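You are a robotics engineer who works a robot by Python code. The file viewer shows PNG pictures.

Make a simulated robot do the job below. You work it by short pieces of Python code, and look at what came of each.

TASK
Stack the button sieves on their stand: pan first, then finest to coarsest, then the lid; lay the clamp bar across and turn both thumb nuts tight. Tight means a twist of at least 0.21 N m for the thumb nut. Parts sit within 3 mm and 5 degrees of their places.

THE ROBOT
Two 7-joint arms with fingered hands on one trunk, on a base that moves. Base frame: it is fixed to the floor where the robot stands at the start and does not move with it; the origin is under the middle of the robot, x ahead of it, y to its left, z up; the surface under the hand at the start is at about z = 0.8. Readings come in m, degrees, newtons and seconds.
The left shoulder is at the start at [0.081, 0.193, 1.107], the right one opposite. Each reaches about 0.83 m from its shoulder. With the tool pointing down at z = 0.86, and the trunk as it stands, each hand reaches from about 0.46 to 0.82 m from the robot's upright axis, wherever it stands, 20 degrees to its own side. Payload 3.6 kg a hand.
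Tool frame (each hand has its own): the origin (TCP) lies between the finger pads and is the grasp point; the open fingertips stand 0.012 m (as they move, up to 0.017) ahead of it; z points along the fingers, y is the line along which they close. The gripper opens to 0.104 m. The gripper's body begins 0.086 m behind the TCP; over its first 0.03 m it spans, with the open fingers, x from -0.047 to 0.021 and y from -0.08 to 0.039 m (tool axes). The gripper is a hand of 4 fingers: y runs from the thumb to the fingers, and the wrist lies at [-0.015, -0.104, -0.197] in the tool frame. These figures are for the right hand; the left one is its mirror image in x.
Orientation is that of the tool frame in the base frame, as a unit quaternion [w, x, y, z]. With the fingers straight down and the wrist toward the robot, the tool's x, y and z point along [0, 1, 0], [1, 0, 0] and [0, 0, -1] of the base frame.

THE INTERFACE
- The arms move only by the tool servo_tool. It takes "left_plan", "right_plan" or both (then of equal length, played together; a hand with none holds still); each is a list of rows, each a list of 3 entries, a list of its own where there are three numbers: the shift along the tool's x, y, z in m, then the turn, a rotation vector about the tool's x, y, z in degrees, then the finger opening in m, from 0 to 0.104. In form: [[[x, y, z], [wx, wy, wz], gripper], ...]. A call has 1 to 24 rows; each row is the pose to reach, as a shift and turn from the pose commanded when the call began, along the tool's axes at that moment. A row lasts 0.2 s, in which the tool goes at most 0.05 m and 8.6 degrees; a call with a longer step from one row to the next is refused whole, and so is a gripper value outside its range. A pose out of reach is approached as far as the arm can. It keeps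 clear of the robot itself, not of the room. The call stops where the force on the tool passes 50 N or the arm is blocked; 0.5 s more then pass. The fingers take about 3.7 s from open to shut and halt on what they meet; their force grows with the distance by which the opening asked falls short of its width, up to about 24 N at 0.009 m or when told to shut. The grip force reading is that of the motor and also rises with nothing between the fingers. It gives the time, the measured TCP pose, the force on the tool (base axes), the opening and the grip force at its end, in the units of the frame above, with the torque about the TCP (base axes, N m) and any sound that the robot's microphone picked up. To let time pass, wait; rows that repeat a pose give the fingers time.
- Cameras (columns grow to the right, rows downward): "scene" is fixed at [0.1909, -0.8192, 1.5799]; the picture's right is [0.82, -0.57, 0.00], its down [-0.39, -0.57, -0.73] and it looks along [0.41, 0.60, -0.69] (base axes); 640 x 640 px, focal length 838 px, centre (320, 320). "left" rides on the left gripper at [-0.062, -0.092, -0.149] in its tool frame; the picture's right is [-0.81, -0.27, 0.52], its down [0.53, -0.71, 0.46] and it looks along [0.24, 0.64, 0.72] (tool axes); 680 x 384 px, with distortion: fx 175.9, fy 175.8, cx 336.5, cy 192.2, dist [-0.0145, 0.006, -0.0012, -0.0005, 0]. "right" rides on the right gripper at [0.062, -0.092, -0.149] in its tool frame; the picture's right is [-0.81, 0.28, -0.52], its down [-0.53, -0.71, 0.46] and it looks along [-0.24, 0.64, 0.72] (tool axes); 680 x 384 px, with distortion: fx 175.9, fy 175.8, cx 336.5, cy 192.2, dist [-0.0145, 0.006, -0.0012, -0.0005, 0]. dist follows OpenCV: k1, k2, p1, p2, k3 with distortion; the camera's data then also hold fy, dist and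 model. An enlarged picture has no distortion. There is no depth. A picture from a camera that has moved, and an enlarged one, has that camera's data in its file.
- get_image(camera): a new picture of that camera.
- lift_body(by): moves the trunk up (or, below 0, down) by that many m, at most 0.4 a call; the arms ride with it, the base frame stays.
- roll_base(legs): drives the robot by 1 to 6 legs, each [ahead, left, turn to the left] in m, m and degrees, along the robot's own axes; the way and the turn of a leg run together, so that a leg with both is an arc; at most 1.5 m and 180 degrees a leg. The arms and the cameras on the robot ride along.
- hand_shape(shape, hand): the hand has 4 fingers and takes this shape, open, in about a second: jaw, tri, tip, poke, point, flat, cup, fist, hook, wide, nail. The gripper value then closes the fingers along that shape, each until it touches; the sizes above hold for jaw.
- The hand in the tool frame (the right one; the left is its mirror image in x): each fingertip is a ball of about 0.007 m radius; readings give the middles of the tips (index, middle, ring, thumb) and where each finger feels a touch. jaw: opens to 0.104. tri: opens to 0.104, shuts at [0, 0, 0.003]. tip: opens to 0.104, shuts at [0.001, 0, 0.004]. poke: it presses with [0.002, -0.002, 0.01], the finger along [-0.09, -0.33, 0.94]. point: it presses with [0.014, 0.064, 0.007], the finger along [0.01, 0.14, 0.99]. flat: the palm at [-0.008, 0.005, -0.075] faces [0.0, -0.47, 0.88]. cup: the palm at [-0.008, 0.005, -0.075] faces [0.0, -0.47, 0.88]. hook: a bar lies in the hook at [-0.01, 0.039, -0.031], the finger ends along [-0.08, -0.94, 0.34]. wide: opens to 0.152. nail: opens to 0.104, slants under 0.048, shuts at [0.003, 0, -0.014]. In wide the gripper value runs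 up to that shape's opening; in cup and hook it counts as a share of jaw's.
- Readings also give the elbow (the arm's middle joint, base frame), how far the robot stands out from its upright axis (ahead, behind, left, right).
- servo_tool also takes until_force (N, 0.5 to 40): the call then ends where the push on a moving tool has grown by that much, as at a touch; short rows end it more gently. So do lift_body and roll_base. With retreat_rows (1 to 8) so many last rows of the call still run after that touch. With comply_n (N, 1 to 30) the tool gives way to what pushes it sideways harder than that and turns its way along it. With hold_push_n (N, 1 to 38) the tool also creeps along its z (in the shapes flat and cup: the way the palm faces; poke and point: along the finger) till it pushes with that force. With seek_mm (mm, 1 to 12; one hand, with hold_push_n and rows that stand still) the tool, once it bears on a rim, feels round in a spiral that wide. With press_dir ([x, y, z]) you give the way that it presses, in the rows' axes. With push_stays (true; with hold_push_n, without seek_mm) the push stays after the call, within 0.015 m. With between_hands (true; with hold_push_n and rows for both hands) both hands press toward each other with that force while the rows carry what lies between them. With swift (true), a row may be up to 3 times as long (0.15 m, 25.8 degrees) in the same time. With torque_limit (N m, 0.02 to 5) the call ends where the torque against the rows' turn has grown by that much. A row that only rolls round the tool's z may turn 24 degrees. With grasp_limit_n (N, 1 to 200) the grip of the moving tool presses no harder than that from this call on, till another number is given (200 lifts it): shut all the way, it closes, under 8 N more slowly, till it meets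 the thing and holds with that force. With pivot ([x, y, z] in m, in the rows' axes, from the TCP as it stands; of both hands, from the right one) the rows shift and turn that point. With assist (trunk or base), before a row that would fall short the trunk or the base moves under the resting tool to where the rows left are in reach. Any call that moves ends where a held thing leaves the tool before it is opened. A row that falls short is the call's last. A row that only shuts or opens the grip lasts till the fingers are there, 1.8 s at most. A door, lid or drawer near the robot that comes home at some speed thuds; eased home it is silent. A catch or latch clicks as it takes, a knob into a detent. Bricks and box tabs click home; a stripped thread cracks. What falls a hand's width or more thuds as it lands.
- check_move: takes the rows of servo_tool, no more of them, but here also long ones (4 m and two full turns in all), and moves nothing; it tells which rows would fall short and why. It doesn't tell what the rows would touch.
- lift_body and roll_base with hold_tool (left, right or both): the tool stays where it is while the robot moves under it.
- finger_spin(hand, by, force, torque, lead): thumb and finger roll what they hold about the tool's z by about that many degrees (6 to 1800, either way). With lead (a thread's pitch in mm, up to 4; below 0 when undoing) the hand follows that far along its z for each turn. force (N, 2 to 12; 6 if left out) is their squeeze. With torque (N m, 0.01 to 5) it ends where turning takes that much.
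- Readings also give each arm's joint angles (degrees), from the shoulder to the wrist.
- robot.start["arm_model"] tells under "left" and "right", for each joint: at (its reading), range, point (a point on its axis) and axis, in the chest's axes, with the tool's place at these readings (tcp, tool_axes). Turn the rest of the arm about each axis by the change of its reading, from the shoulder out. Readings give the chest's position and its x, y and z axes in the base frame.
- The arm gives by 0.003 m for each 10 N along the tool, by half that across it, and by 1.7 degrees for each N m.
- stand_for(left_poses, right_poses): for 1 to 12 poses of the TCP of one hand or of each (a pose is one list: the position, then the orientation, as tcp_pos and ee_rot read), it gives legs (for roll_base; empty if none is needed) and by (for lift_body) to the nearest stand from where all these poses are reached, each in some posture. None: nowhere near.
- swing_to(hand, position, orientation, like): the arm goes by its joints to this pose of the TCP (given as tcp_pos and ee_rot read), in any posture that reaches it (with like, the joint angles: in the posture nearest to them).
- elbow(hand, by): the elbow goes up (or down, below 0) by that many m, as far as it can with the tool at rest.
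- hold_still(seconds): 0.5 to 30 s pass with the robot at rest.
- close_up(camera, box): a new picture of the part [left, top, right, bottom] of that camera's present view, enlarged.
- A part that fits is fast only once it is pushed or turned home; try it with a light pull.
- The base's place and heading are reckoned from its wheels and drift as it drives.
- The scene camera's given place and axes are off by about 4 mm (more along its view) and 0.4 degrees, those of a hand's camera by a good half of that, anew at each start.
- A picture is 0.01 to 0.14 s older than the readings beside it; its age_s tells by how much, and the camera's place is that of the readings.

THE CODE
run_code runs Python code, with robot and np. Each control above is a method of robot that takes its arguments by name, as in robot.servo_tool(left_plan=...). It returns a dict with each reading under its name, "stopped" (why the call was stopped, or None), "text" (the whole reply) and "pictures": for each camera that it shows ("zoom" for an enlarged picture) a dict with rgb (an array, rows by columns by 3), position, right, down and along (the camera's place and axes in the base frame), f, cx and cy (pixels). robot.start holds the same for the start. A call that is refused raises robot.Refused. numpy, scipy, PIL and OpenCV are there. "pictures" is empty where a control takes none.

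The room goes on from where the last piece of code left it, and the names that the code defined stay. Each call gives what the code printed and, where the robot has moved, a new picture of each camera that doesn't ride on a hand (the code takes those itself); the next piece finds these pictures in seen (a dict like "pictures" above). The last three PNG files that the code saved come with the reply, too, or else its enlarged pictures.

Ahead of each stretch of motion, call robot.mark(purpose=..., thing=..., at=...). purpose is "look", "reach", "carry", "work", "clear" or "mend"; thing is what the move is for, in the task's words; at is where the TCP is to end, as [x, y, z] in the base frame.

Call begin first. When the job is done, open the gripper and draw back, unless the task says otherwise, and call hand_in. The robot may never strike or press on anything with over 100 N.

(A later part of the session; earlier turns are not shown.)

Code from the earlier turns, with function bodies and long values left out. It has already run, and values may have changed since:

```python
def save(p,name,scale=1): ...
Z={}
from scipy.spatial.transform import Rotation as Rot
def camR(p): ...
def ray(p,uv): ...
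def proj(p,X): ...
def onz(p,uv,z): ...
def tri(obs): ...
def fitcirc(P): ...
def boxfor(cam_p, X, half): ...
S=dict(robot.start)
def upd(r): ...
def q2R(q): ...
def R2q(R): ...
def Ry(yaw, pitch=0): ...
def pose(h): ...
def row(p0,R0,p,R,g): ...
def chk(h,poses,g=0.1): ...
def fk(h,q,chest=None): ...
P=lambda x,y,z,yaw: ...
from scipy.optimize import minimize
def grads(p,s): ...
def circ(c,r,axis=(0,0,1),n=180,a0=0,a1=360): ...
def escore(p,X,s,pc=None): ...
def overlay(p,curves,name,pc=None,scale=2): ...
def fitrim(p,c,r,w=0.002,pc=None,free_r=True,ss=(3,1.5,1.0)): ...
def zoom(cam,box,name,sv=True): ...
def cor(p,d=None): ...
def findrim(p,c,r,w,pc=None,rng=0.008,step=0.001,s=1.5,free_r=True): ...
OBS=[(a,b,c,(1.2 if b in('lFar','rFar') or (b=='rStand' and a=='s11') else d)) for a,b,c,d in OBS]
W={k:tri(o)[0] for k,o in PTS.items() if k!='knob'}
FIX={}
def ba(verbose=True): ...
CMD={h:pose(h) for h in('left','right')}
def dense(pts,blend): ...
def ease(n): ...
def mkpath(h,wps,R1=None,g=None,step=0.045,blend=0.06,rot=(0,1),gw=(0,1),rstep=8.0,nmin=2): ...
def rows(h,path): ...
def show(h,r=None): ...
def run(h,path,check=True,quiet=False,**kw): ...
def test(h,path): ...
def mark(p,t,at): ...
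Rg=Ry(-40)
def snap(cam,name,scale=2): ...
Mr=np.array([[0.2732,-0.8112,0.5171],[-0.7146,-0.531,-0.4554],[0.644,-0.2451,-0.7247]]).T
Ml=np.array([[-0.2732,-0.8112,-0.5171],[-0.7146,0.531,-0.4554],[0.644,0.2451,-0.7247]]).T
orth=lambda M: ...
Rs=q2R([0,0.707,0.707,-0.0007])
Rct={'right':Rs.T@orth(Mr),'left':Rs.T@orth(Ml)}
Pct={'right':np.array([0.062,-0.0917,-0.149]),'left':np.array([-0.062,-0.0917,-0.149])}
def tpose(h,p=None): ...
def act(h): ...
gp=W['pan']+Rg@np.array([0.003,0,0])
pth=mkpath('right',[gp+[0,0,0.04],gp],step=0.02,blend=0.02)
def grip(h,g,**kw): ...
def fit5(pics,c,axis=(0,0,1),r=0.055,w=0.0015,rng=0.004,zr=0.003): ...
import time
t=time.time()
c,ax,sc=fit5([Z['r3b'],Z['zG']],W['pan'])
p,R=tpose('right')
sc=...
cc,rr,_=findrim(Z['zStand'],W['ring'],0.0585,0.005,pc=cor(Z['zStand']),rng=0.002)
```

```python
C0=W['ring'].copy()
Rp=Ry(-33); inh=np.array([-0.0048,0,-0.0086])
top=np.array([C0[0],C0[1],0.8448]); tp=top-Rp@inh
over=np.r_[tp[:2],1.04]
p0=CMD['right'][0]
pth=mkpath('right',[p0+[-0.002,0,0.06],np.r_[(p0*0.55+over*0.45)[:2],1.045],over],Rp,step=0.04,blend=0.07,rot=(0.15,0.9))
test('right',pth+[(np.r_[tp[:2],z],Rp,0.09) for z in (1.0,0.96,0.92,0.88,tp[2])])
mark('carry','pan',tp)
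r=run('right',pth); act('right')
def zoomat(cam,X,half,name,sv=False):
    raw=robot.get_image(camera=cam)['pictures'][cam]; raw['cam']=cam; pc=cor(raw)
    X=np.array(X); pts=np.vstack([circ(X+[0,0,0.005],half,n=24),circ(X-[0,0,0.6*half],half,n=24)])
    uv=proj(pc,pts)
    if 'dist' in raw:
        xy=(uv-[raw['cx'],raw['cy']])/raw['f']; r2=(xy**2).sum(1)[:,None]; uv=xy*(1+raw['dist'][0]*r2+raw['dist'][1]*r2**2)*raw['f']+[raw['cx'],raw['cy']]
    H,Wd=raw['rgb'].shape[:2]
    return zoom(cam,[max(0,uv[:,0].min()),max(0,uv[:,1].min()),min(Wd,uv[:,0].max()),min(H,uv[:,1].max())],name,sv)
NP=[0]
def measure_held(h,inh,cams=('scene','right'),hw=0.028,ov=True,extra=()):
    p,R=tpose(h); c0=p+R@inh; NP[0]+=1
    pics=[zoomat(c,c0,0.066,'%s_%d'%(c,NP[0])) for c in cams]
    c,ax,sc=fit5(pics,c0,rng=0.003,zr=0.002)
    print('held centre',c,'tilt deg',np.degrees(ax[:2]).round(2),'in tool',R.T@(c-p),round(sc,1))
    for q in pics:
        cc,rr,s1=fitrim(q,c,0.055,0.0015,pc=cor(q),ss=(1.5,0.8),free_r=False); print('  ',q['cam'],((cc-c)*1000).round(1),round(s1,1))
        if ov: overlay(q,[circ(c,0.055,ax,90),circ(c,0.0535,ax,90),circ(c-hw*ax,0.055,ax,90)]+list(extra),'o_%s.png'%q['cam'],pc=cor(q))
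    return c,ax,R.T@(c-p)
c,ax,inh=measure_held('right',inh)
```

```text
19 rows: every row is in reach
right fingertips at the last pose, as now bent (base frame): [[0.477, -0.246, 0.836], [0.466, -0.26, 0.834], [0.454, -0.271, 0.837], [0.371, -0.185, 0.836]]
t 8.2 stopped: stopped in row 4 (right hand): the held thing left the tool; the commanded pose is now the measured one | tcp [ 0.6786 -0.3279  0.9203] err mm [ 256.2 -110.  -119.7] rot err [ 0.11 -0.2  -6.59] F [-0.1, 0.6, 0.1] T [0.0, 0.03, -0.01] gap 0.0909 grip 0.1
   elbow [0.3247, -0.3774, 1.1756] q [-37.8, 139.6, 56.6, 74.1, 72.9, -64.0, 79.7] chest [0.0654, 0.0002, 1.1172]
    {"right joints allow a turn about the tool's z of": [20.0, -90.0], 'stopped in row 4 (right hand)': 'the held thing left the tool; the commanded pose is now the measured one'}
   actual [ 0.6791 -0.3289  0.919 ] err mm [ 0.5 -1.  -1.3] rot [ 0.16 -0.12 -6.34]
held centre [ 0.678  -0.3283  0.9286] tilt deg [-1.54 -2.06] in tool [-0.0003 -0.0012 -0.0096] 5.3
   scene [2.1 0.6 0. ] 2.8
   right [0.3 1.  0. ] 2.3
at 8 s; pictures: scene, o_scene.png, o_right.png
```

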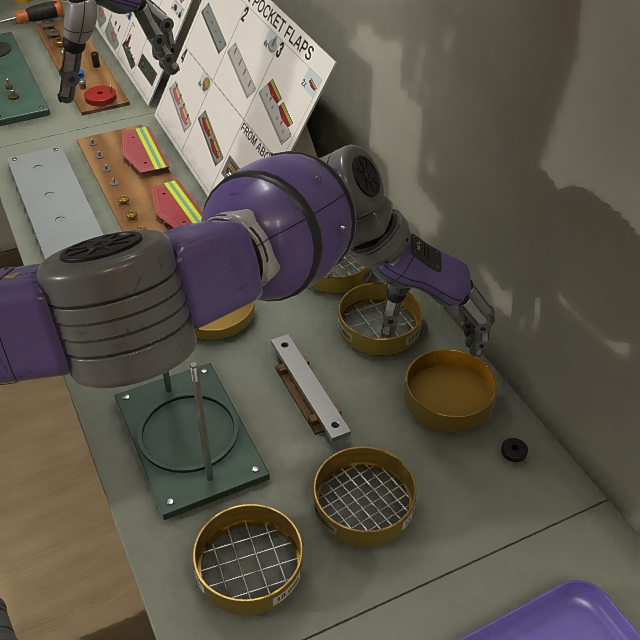

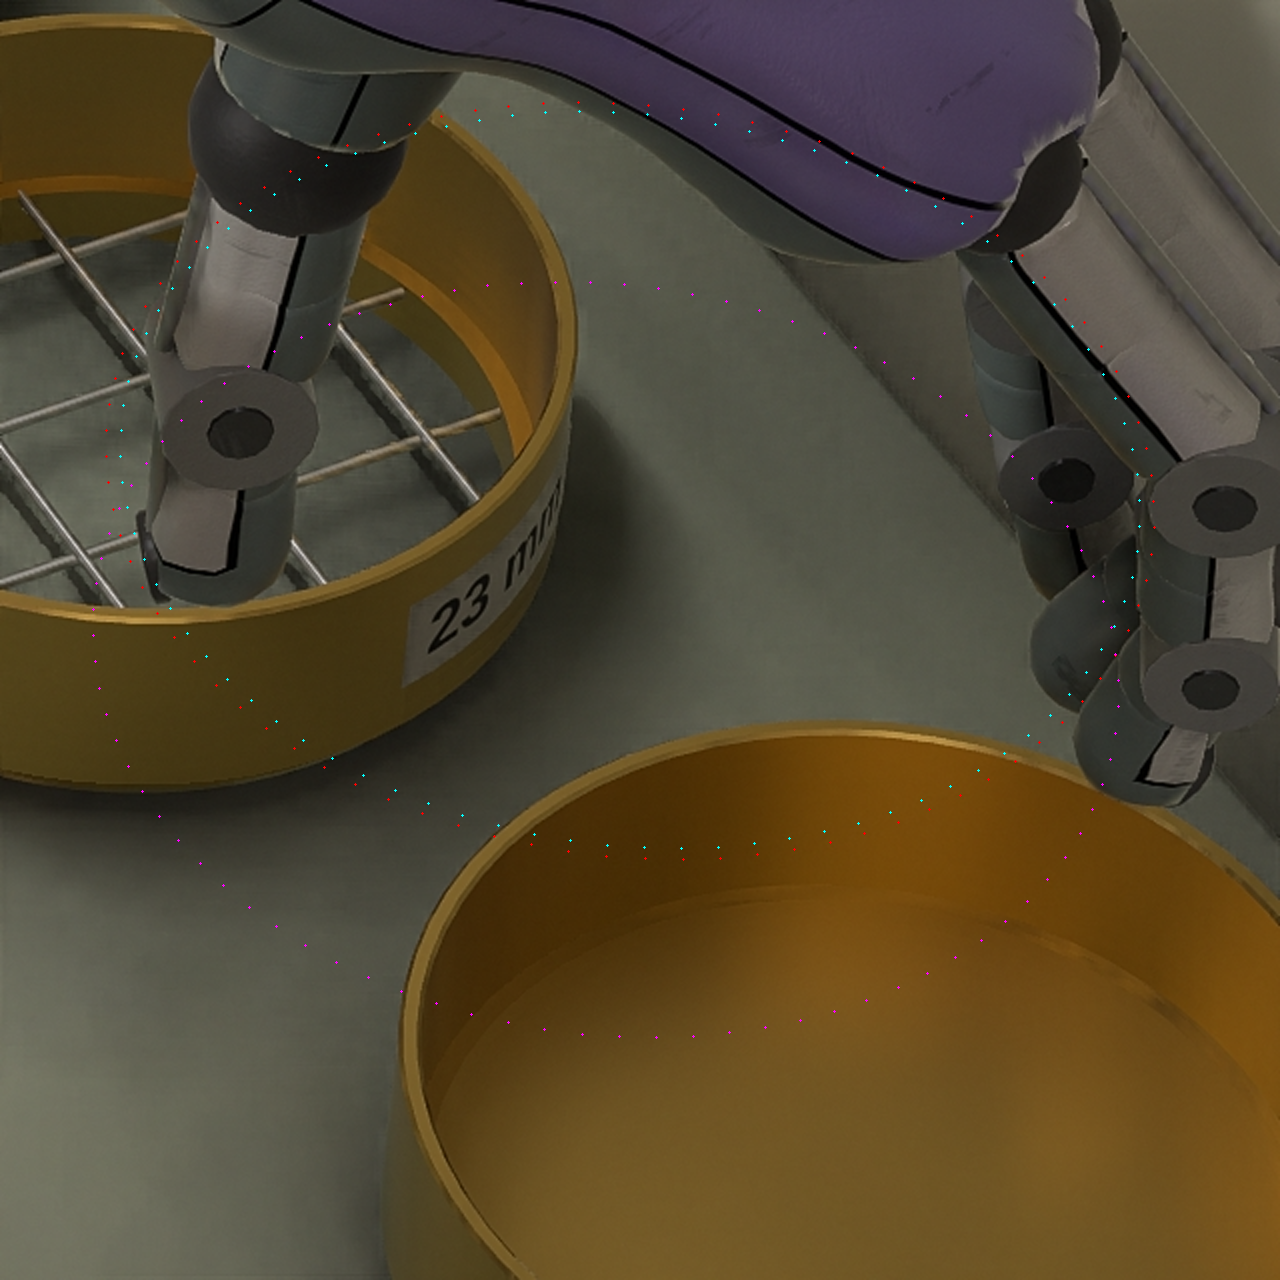

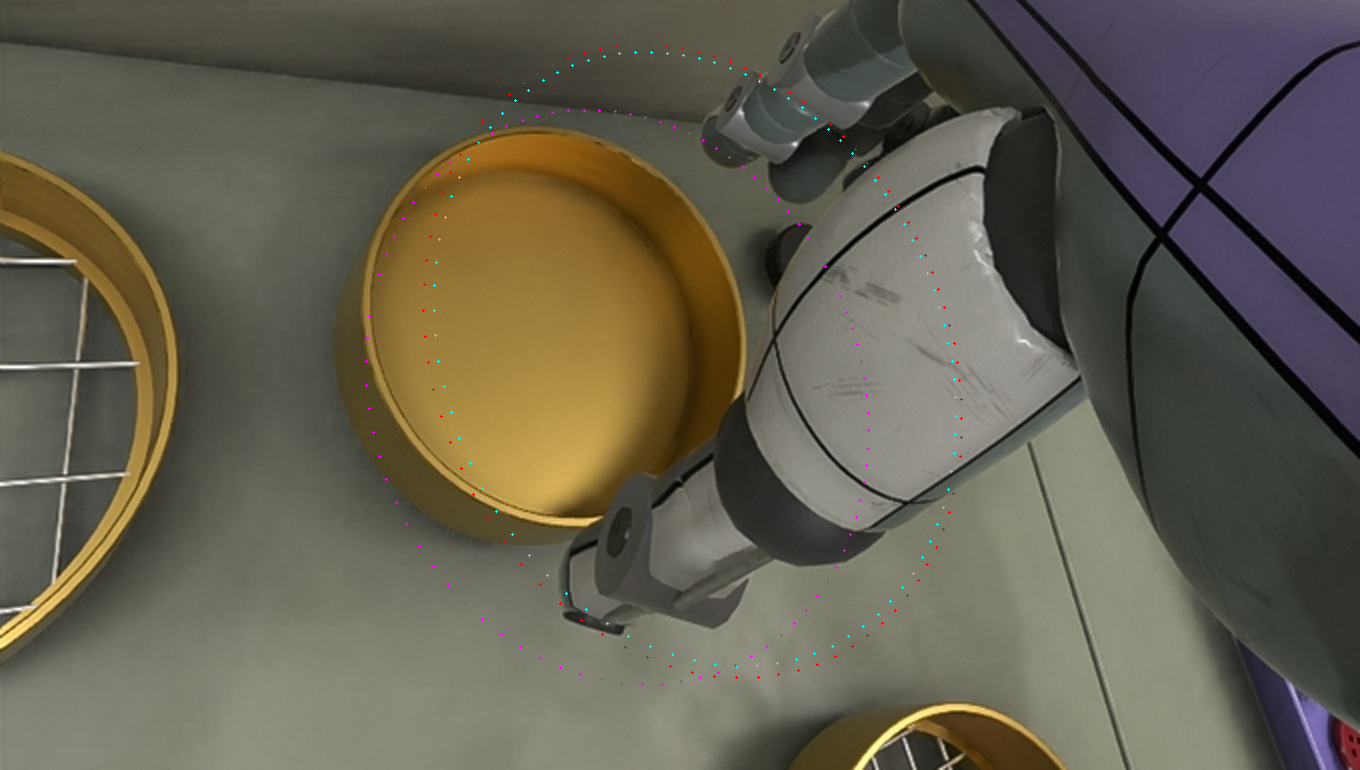

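```python
print(S['text'][-900:]); print(S['right_fingertips'])
CMD['right']=tpose('right')
def locate(k,c0,cams=('scene','right'),rng=0.008,r=0.055):
    out=[]
    for cam in cams:
        NP[0]+=1; n='%s_%d'%(cam,NP[0]); q=zoomat(cam,c0,0.068,n)
        cc,rr,sc=findrim(q,c0,r,0.0015,pc=cor(q),rng=rng,step=0.0008,free_r=False); print(k,n,cc,round(sc,1)); out.append(cc)
        overlay(q,[circ(cc,r,n=90),circ(cc,r-0.0015,n=90)],'o_%s.png'%cam,pc=cor(q),scale=1)
    return out
o=locate('pan',W['pan']+[0,-0.005,0.0004])
```

```text
[0.3752, 0.2421, 1.2034]
right_tcp_pos: [0.6786, -0.3279, 0.9203]
right_ee_rot: [0.0, 0.905, 0.426, 0.002]
right_contact_force: [-0.1, 0.6, 0.1]
right_torque: [0.0, 0.03, -0.01]
right_finger_gap: 0.0909
right_grip_force: 0.1
right_shape: wide
right_fingertips: [[0.0061, 0.0464, 0.0062], [-0.0105, 0.0482, 0.0042], [-0.0275, 0.0517, 0.001], [0.0001, -0.0409, 0.0051]]
right_joint angles: [-37.8, 139.6, 56.6, 74.1, 72.9, -64.0, 79.7]
right_elbow: [0.3247, -0.3774, 1.1756]
right joints allow a turn about the tool's z of: [20.0, -90.0]
trunk travel left (down, up): [-0.339, 0.198]
robot x, y, heading: [-0.0017, -0.0026, 0.2]
stands out: [0.735, 0.276, 0.307, 0.452]
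chest position: [0.0654, 0.0002, 1.1172]
chest axes: [[0.8454, 0.0001, -0.5341], [0.0, 1.0, 0.0001], [0.5341, -0.0001, 0.8454]]
stopped in row 4 (right hand): the held thing left the tool; the commanded pose is now the measured one
[[0.0061, 0.0464, 0.0062], [-0.0105, 0.0482, 0.0042], [-0.0275, 0.0517, 0.001], [0.0001, -0.0409, 0.0051]]
pan scene_2 [ 0.7102 -0.3496  0.8338] 4.4
pan right_3 [ 0.7092 -0.3495  0.8338] 6.2
at 8 s; pictures: o_scene.png, o_right.png
```

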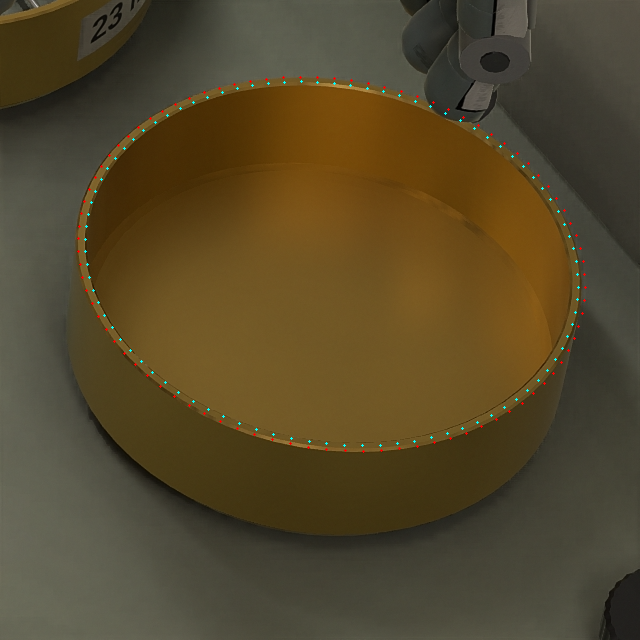

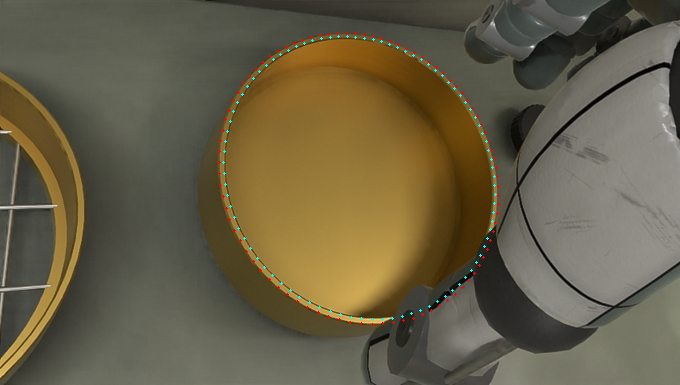

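```python
pan=np.array([0.7095,-0.3497,0.8338])
Rg=Ry(-40)
gp=pan+Rg@np.array([0.006,0,0]); gp[2]=0.8175
mark('mend','pan',gp)
pth=mkpath('right',[gp+[0,0,0.06],gp],Rg,0.122,step=0.02,blend=0.03,gw=(0,0.4),rot=(0,0.5))
r=run('right',pth); act('right'); print(S['right_fingertips'])
if abs(r['right_contact_force'][2])<4:
    r=grip('right',0.09,grasp_limit_n=200); print(S['right_fingertips']); act('right')
zoom('scene',[375,310,535,470],'zG'); zoom('right',[265,170,395,330],'rG')
```

```text
t 10.3 stopped: None | tcp [ 0.714  -0.3462  0.8179] err mm [ 0.6 -1.1  0.4] rot err [ 0.15 -0.06  0.05] F [0.6, -0.2, 1.0] T [-0.01, -0.03, 0.03] gap 0.1224 grip 0.1
   elbow [0.3562, -0.3412, 1.1084] q [-54.2, 146.6, 59.9, 54.6, 71.1, -53.6, 76.0] chest [0.0651, 0.0003, 1.117]
    {"right joints allow a turn about the tool's z of": [0.0, -70.0]}
   actual [ 0.7149 -0.3456  0.8186] err mm [ 1.5 -0.5  1.1] rot [0.03 0.04 0.2 ]
[[0.0069, 0.0668, -0.002], [-0.0109, 0.0675, 0.0], [-0.0283, 0.0673, -0.005], [0.0, -0.069, -0.0029]]
t 11.4 stopped: None | tcp [ 0.7146 -0.3441  0.8203] err mm [1.2 1.  2.8] rot err [ 0.15 -0.06  0.16] F [-0.8, 1.1, 2.6] T [0.01, 0.05, 0.04] gap 0.1083 grip 8.3
   elbow [0.3562, -0.3412, 1.1084] q [-54.1, 146.6, 59.9, 54.8, 71.2, -53.8, 75.9] chest [0.0643, -0.0005, 1.1178]
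    {'left_mean force': [0.01, 0.02, 0.02], 'right_mean force': [-0.53, 0.6, 1.21], 'right_touch': [[0.0052, 0.054, -0.0139], [-0.0104, 0.055, 0.0018], [-0.0247, 0.052, 0.0003], [0.0008, -0.053, -0.0138]], "right joints allow a turn about the tool's z of": [0.0, -70.0]}
[[0.0054, 0.0623, 0.0015], [-0.0114, 0.0611, 0.0017], [-0.0277, 0.058, 0.0006], [0.0, -0.0631, 0.0001]]
   actual [ 0.7141 -0.3437  0.8202] err mm [0.7 1.4 2.7] rot [0.16 0.03 0.3 ]
at 11 s; pictures: scene, zG.png, rG.png
```

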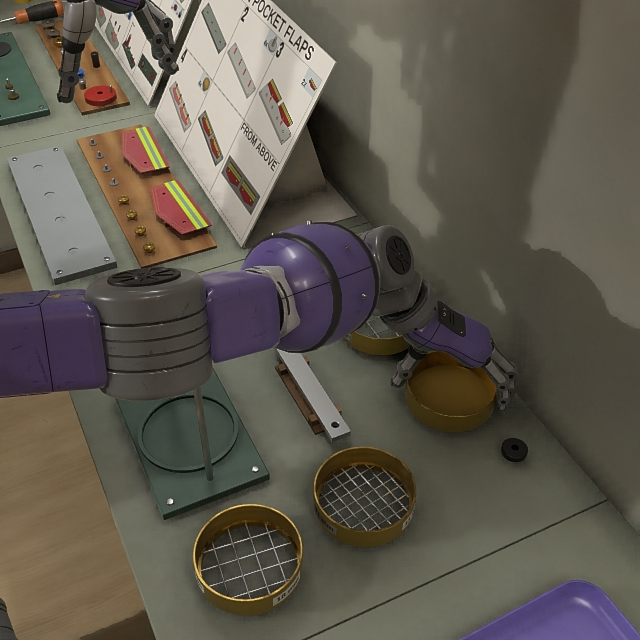

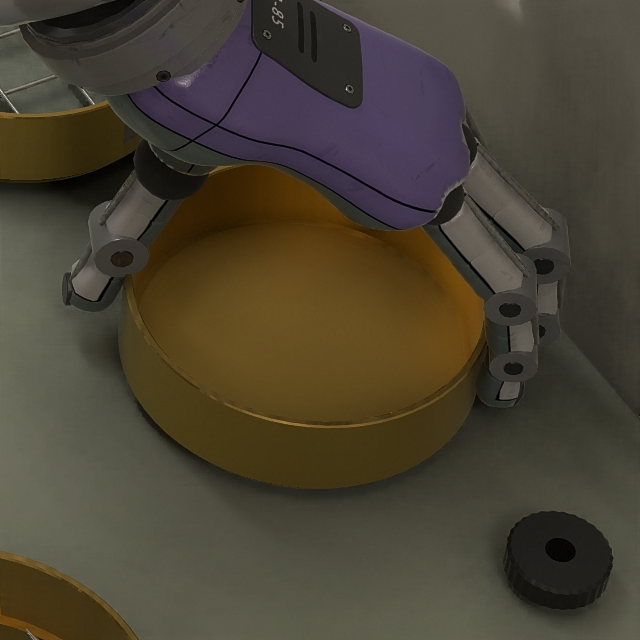

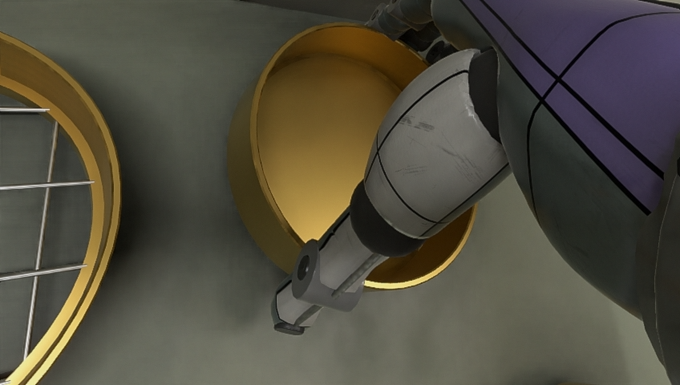

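```python
r=grip('right',0.0); print(S['right_fingertips']); act('right')
zoom('scene',[385,350,440,405],'zG0')
p0,R0=CMD['right']
mark('mend','pan',p0+[0,0,0.01])
r=run('right',[(p0+[0,0,z],R0,0.0) for z in (0.002,0.004,0.006,0.008,0.010)],check=False); print(S['right_fingertips']); act('right')
zoom('scene',[375,310,535,470],'zG'); zoom('right',[265,170,395,330],'rG')
```

```text
t 12.1 stopped: None | tcp [ 0.715  -0.3446  0.8203] err mm [1.6 0.5 2.8] rot err [-0.01 -0.26  0.16] F [0.5, 0.8, 2.0] T [-0.02, 0.03, 0.0] gap 0.1087 grip 13.8
   elbow [0.3562, -0.3412, 1.1084] q [-54.1, 146.6, 59.9, 54.8, 71.0, -53.7, 76.1] chest [0.0644, -0.0005, 1.1178]
    {'left_mean force': [-0.05, -0.07, -0.01], 'right_mean force': [-0.16, 0.79, 2.34], 'right_touch': [[0.0053, 0.0527, -0.0146], [-0.0114, 0.0547, 0.0015], [-0.0247, 0.0518, 0.0017], [-0.0001, -0.0531, -0.0141]], "right joints allow a turn about the tool's z of": [0.0, -70.0]}
[[0.0053, 0.0622, 0.001], [-0.0102, 0.0601, 0.0019], [-0.0282, 0.0571, 0.0004], [-0.0004, -0.0623, 0.0012]]
   actual [ 0.715  -0.3455  0.8203] err mm [ 1.7 -0.4  2.8] rot [ 0.   -0.12  0.27]
t 13.5 stopped: None | tcp [ 0.7131 -0.3455  0.8284] err mm [-0.3 -0.4  0.9] rot err [0.21 0.1  0.16] F [0.6, -1.0, -1.5] T [0.0, -0.01, -0.05] gap 0.1003 grip 23.9
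   elbow [0.3555, -0.3484, 1.1135] q [-53.0, 146.1, 59.9, 55.9, 71.3, -54.6, 76.0] chest [0.0647, -0.0008, 1.1178]
    {'right_touch': [[0.0069, 0.0547, -0.0099], [-0.0104, 0.0559, 0.0017], [-0.0264, 0.0536, 0.0008], [-0.0003, -0.052, -0.0137]], "right joints allow a turn about the tool's z of": [0.0, -70.0]}
[[0.0072, 0.0613, 0.0012], [-0.0104, 0.0608, 0.0031], [-0.0282, 0.0571, 0.0004], [-0.0003, -0.0608, 0.0014]]
   actual [ 0.7134 -0.3443  0.8262] err mm [ 0.1  0.8 -1.3] rot [ 0.11 -0.02  0.27]
at 14 s; pictures: scene, zG0.png, zG.png, rG.png
```

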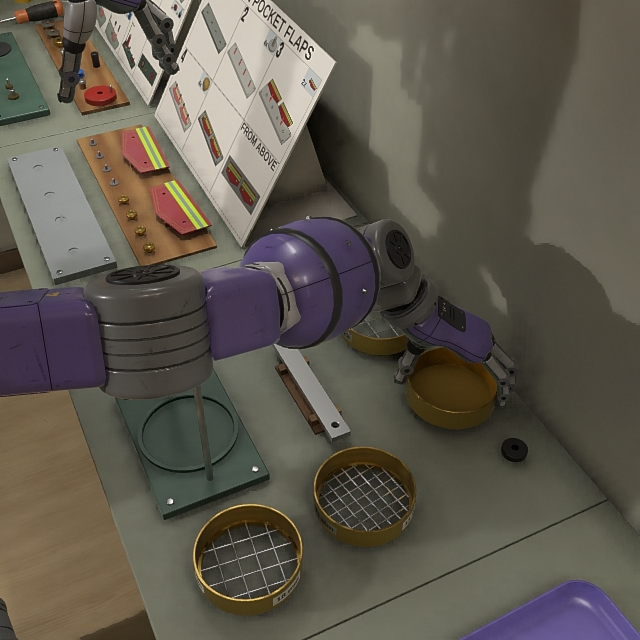

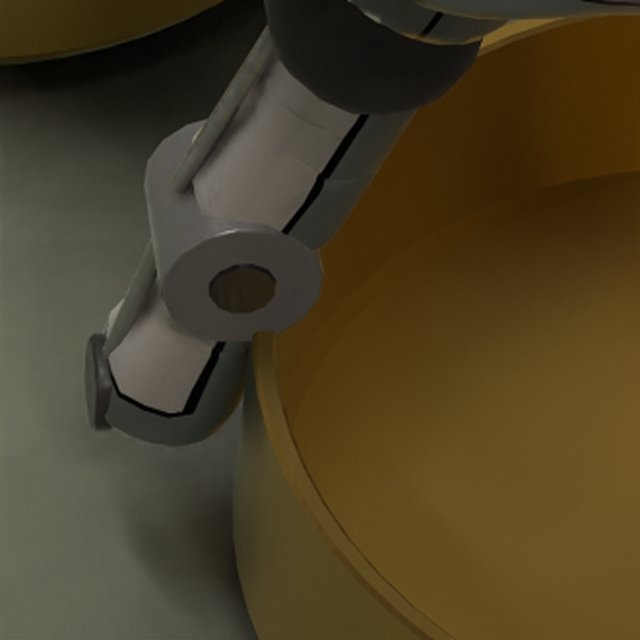

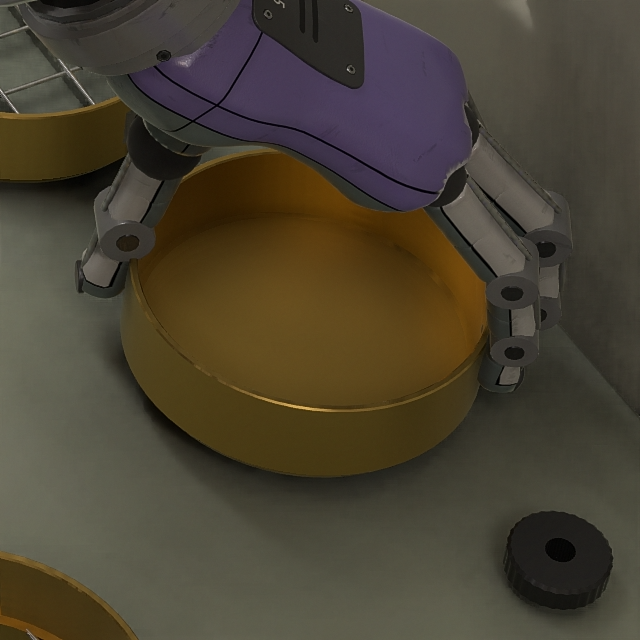

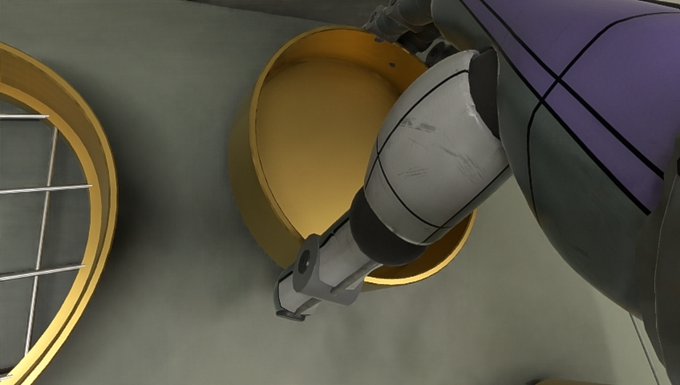

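```python
def measure_held(h,inh,cams=('scene','right'),hw=0.028,ov=True,extra=(),ax0=(0,0,1)):
    p,R=tpose(h); c0=p+R@inh; NP[0]+=1
    pics=[zoomat(c,c0,0.066,'%s_%d'%(c,NP[0])) for c in cams]
    c,ax,sc=fit5(pics,c0,axis=ax0,rng=0.003,zr=0.002)
    print('held centre',c,'tilt deg',np.degrees(ax[:2]).round(2),'in tool',R.T@(c-p),'tilt in tool',np.degrees((R.T@ax)[:2]).round(2),round(sc,1))
    for q in pics:
        cc,rr,s1=fitrim(q,c,0.055,0.0015,pc=cor(q),ss=(1.5,0.8),free_r=False); print('  ',q['cam'],((cc-c)*1000).round(1),round(s1,1))
        if ov: overlay(q,[circ(c,0.055,ax,90),circ(c,0.0535,ax,90),circ(c-hw*ax,0.055,ax,90)]+list(extra),'o_%s.png'%q['cam'],pc=cor(q))
    return c,ax,R.T@(c-p)
c,ax,inh=measure_held('right',np.array([-0.006,0.001,-0.012]),ax0=Rg@np.array([0,0.035,-1]))
```

```text
held centre [ 0.7106 -0.3505  0.8386] tilt deg [3.03 0.98] in tool [-0.0066  0.0018 -0.0124] tilt in tool [2.79 1.64] 9.5
   scene [1.9 1.5 0. ] 3.5
   right [-0.1 -0.1  0. ] 4.6
at 14 s; pictures: o_scene.png, o_right.png
```

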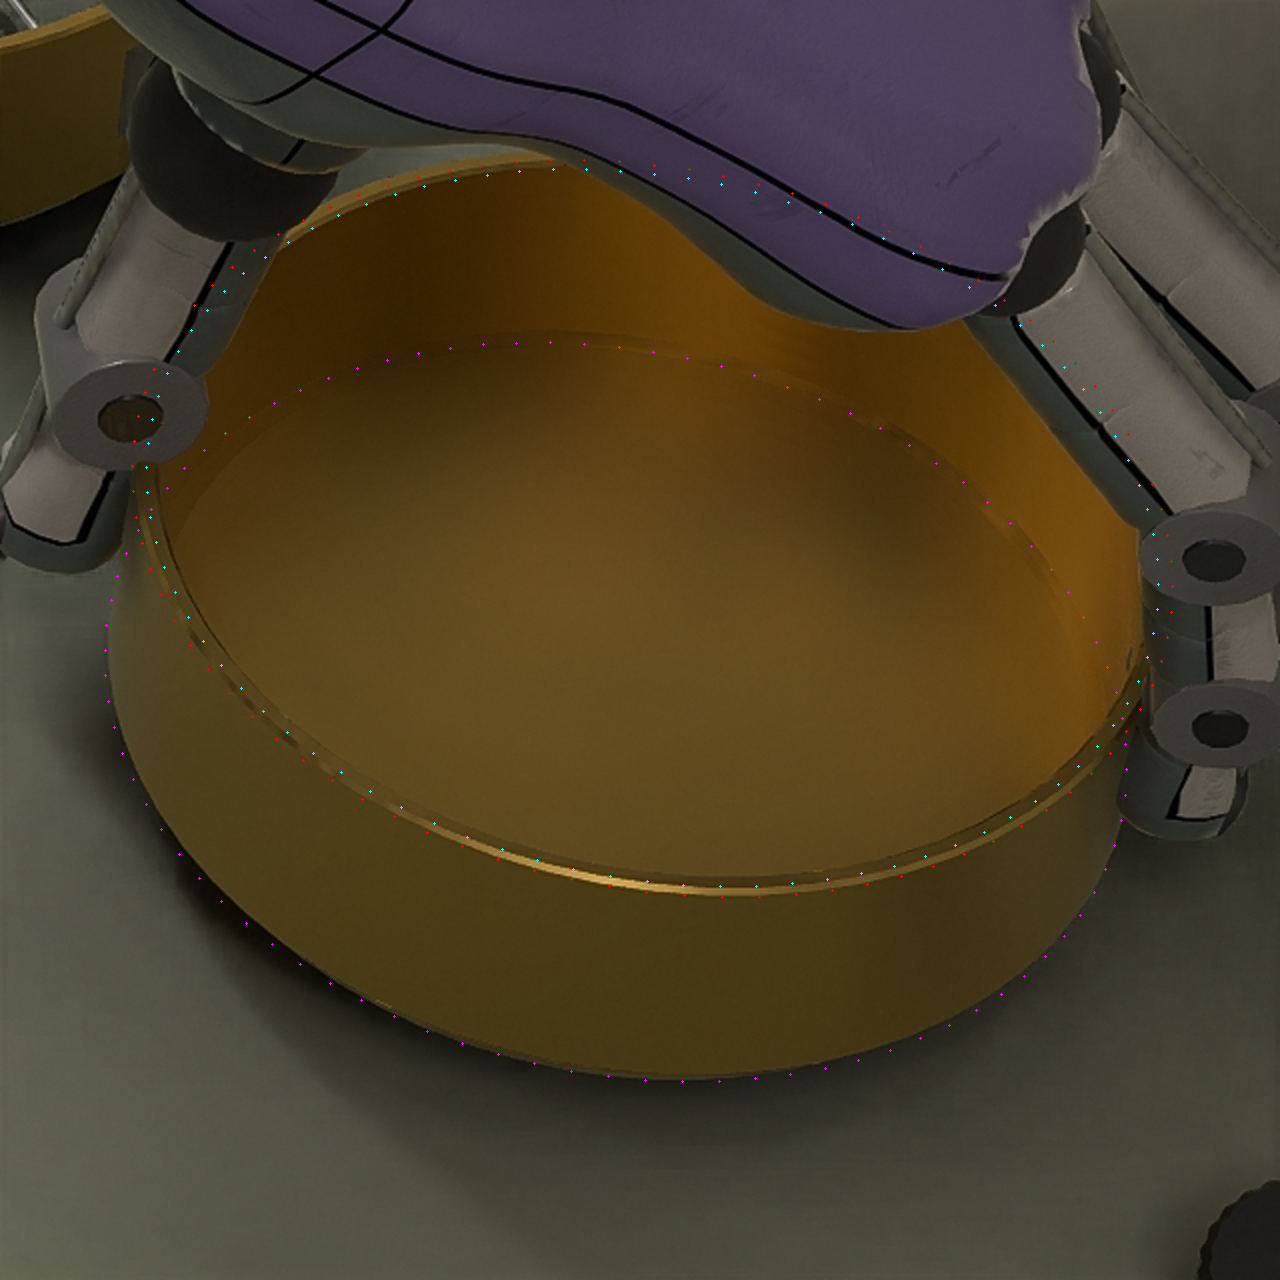

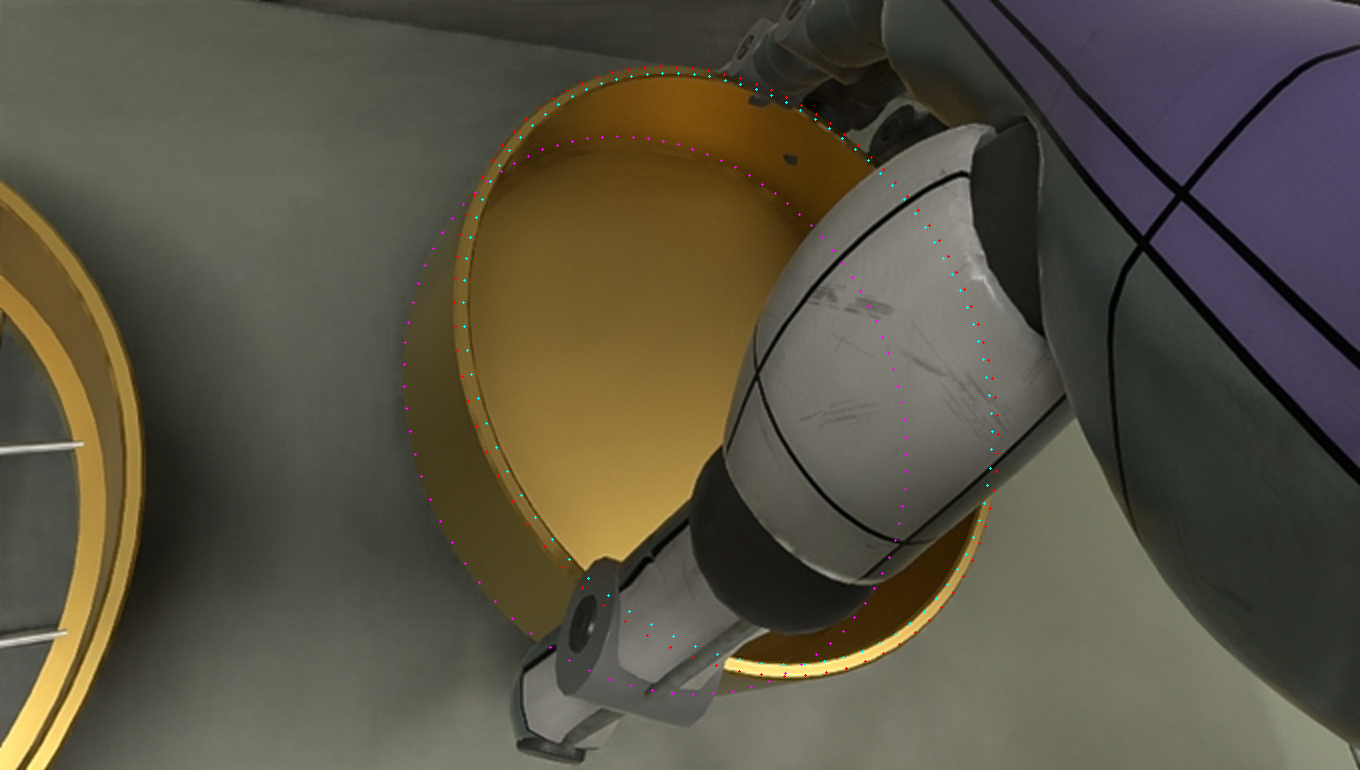

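```python
p0,R0=CMD['right']
mark('carry','pan',tp)
r=run('right',[(p0+[-z*0.2,0,z],R0,0.0) for z in (0.002,0.006,0.011,0.016,0.019,0.02)],check=False); print(S['right_fingertips']); act('right')
c,ax,inh=measure_held('right',inh,ax0=ax)
```

```text
t 15.2 stopped: None | tcp [ 0.7088 -0.344   0.8471] err mm [-0.6  1.1 -0.4] rot err [ 0.15 -0.06 -0.1 ] F [0.0, 0.2, -1.2] T [0.01, -0.03, -0.02] gap 0.101 grip 23.9
   elbow [0.3493, -0.3543, 1.1286] q [-50.2, 144.6, 59.7, 59.2, 71.4, -56.6, 76.3] chest [0.0647, -0.0008, 1.1178]
    {'right_touch': [[0.0067, 0.0541, -0.0034], [-0.0107, 0.0559, 0.002], [-0.026, 0.053, 0.0012], [-0.0001, -0.052, -0.0074]], "right joints allow a turn about the tool's z of": [10.0, -70.0]}
[[0.006, 0.059, 0.0015], [-0.01, 0.0602, 0.003], [-0.0282, 0.0571, 0.0004], [-0.0003, -0.0608, 0.0014]]
   actual [ 0.7082 -0.3443  0.8468] err mm [-1.1  0.8 -0.7] rot [0.05 0.09 0.2 ]
held centre [ 0.7038 -0.3506  0.8529] tilt deg [ 4.78 -1.  ] in tool [-0.0077  0.0006 -0.0062] tilt in tool [2.28 4.22] 9.1
   scene [1.5 0.3 0. ] 3.3
   right [-1.4 -0.5  0. ] 4.2
at 15 s; pictures: scene, o_scene.png, o_right.png
```

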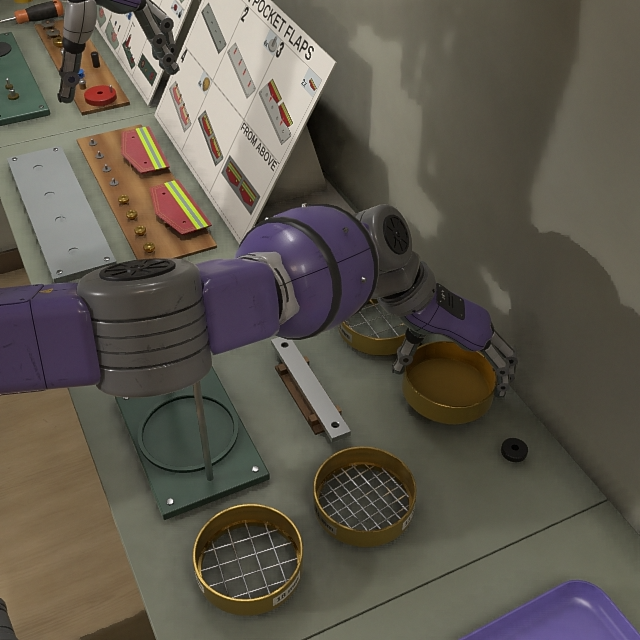

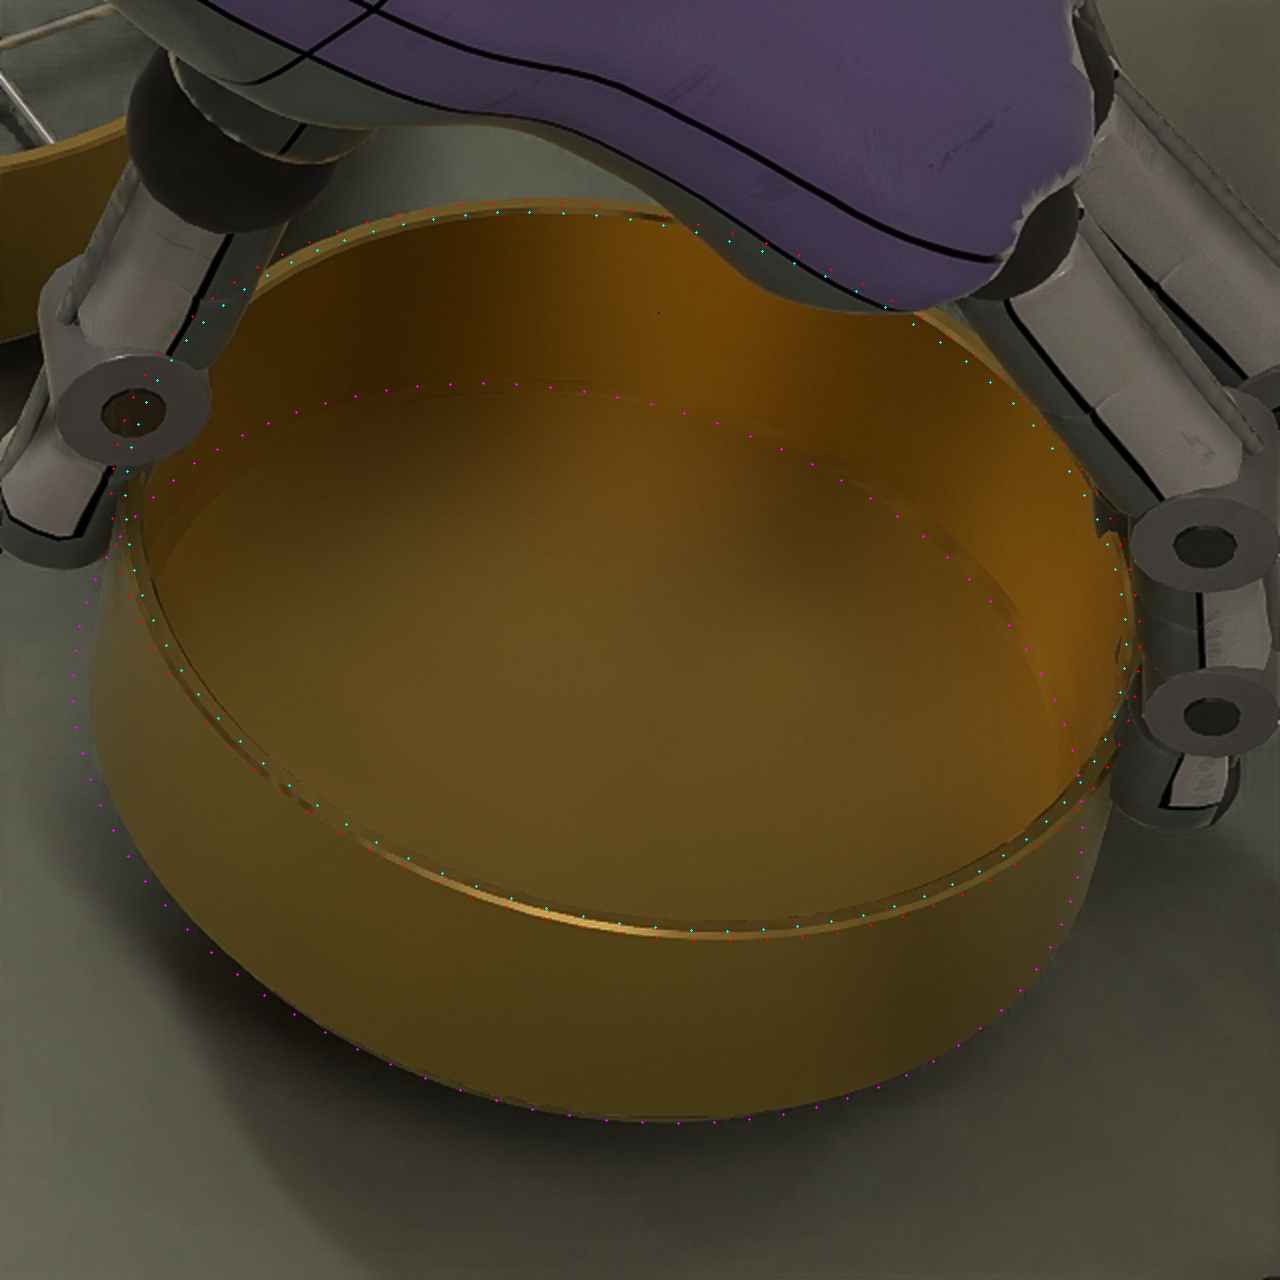

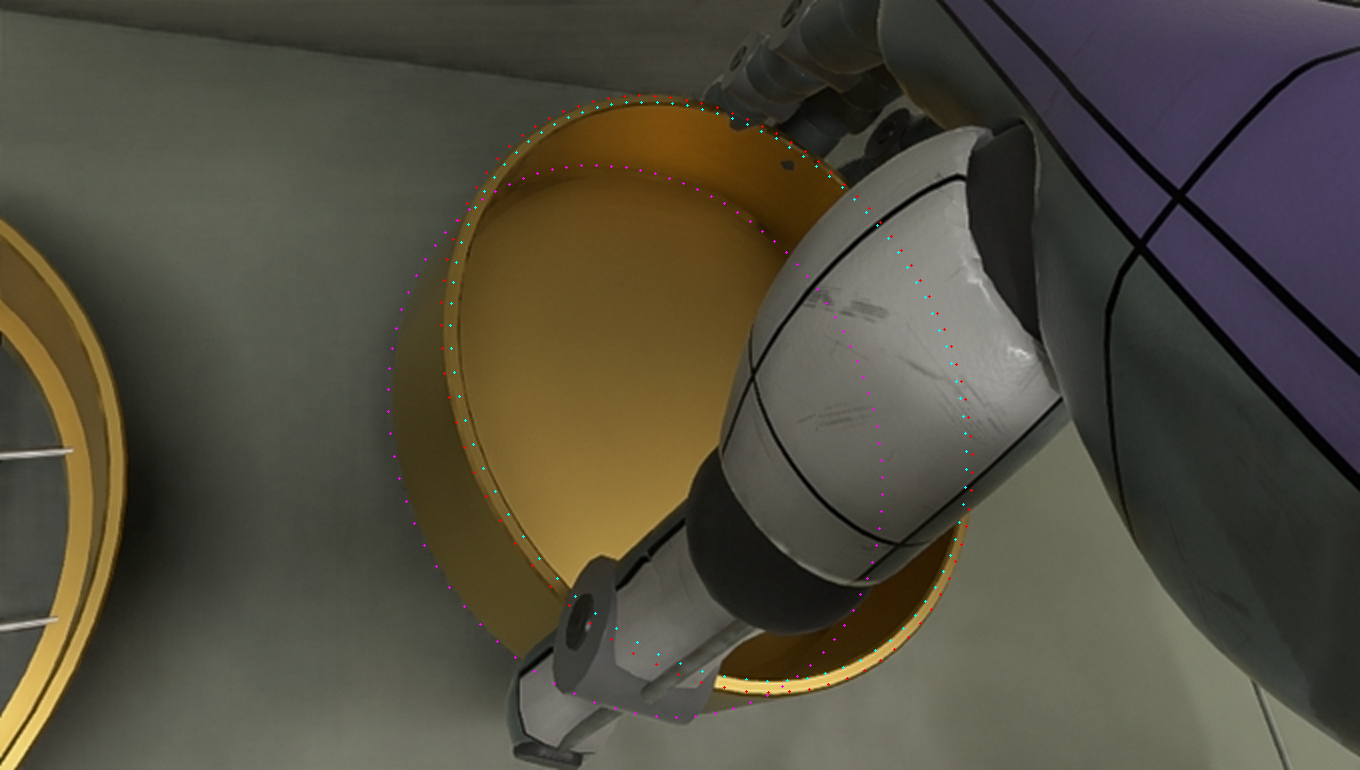

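```python
p0,R0=CMD['right']
mark('mend','pan',p0+[-0.025,0,-0.014])
r=run('right',[(p0+[x,0,z],R0,0.0) for x,z in ((-0.005,-0.005),(-0.014,-0.009),(-0.022,-0.011),(-0.025,-0.014))],check=False); print(S['right_fingertips']); act('right')
r=grip('right',0.122); print(S['right_fingertips'])
o=locate('pan',np.array([0.68,-0.351,0.8338]))
```

```text
t 16.4 stopped: None | tcp [ 0.683  -0.3451  0.8334] err mm [-1.4  0.  -0.1] rot err [ 0.2  -0.16  0.05] F [-0.4, 0.9, -2.1] T [0.02, 0.0, -0.02] gap 0.1017 grip 23.9
   elbow [0.3349, -0.3734, 1.1307] q [-48.8, 140.2, 57.5, 68.9, 67.0, -56.8, 83.1] chest [0.0647, -0.0008, 1.1178]
    {'right_touch': [[0.0059, 0.0544, -0.0034], [-0.0105, 0.0562, 0.0023], [-0.0263, 0.0539, -0.0008], [-0.0002, -0.0524, -0.0075]], "right joints allow a turn about the tool's z of": [20.0, -80.0]}
[[0.006, 0.059, 0.0015], [-0.0112, 0.0613, 0.0023], [-0.0284, 0.0584, 0.0013], [0.0, -0.0578, 0.002]]
   actual [ 0.6845 -0.3442  0.8335] err mm [ 0.1  0.9 -0. ] rot [0.07 0.03 0.25]
t 17.9 stopped: None | tcp [ 0.683  -0.345   0.8334] err mm [-1.4  0.1 -0.1] rot err [ 0.05 -0.1   0.05] F [-0.3, 0.1, -0.3] T [0.02, -0.03, 0.02] gap 0.1235 grip 0.1
   elbow [0.3349, -0.3734, 1.1307] q [-48.8, 140.3, 57.6, 68.8, 67.1, -56.9, 82.9] chest [0.0646, -0.0007, 1.1178]
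    {'left_mean force': [-0.06, -0.1, 0.11], 'right_mean force': [-0.15, 0.17, -0.58], "right joints allow a turn about the tool's z of": [20.0, -80.0]}
[[0.0054, 0.0681, -0.0017], [-0.0114, 0.068, -0.0021], [-0.0277, 0.0682, -0.0055], [0.0007, -0.069, -0.0048]]
pan scene_6 [ 0.6788 -0.352   0.8338] 4.4
pan right_7 [ 0.6789 -0.3516  0.8338] 5.5
at 18 s; pictures: scene, o_scene.png, o_right.png
```

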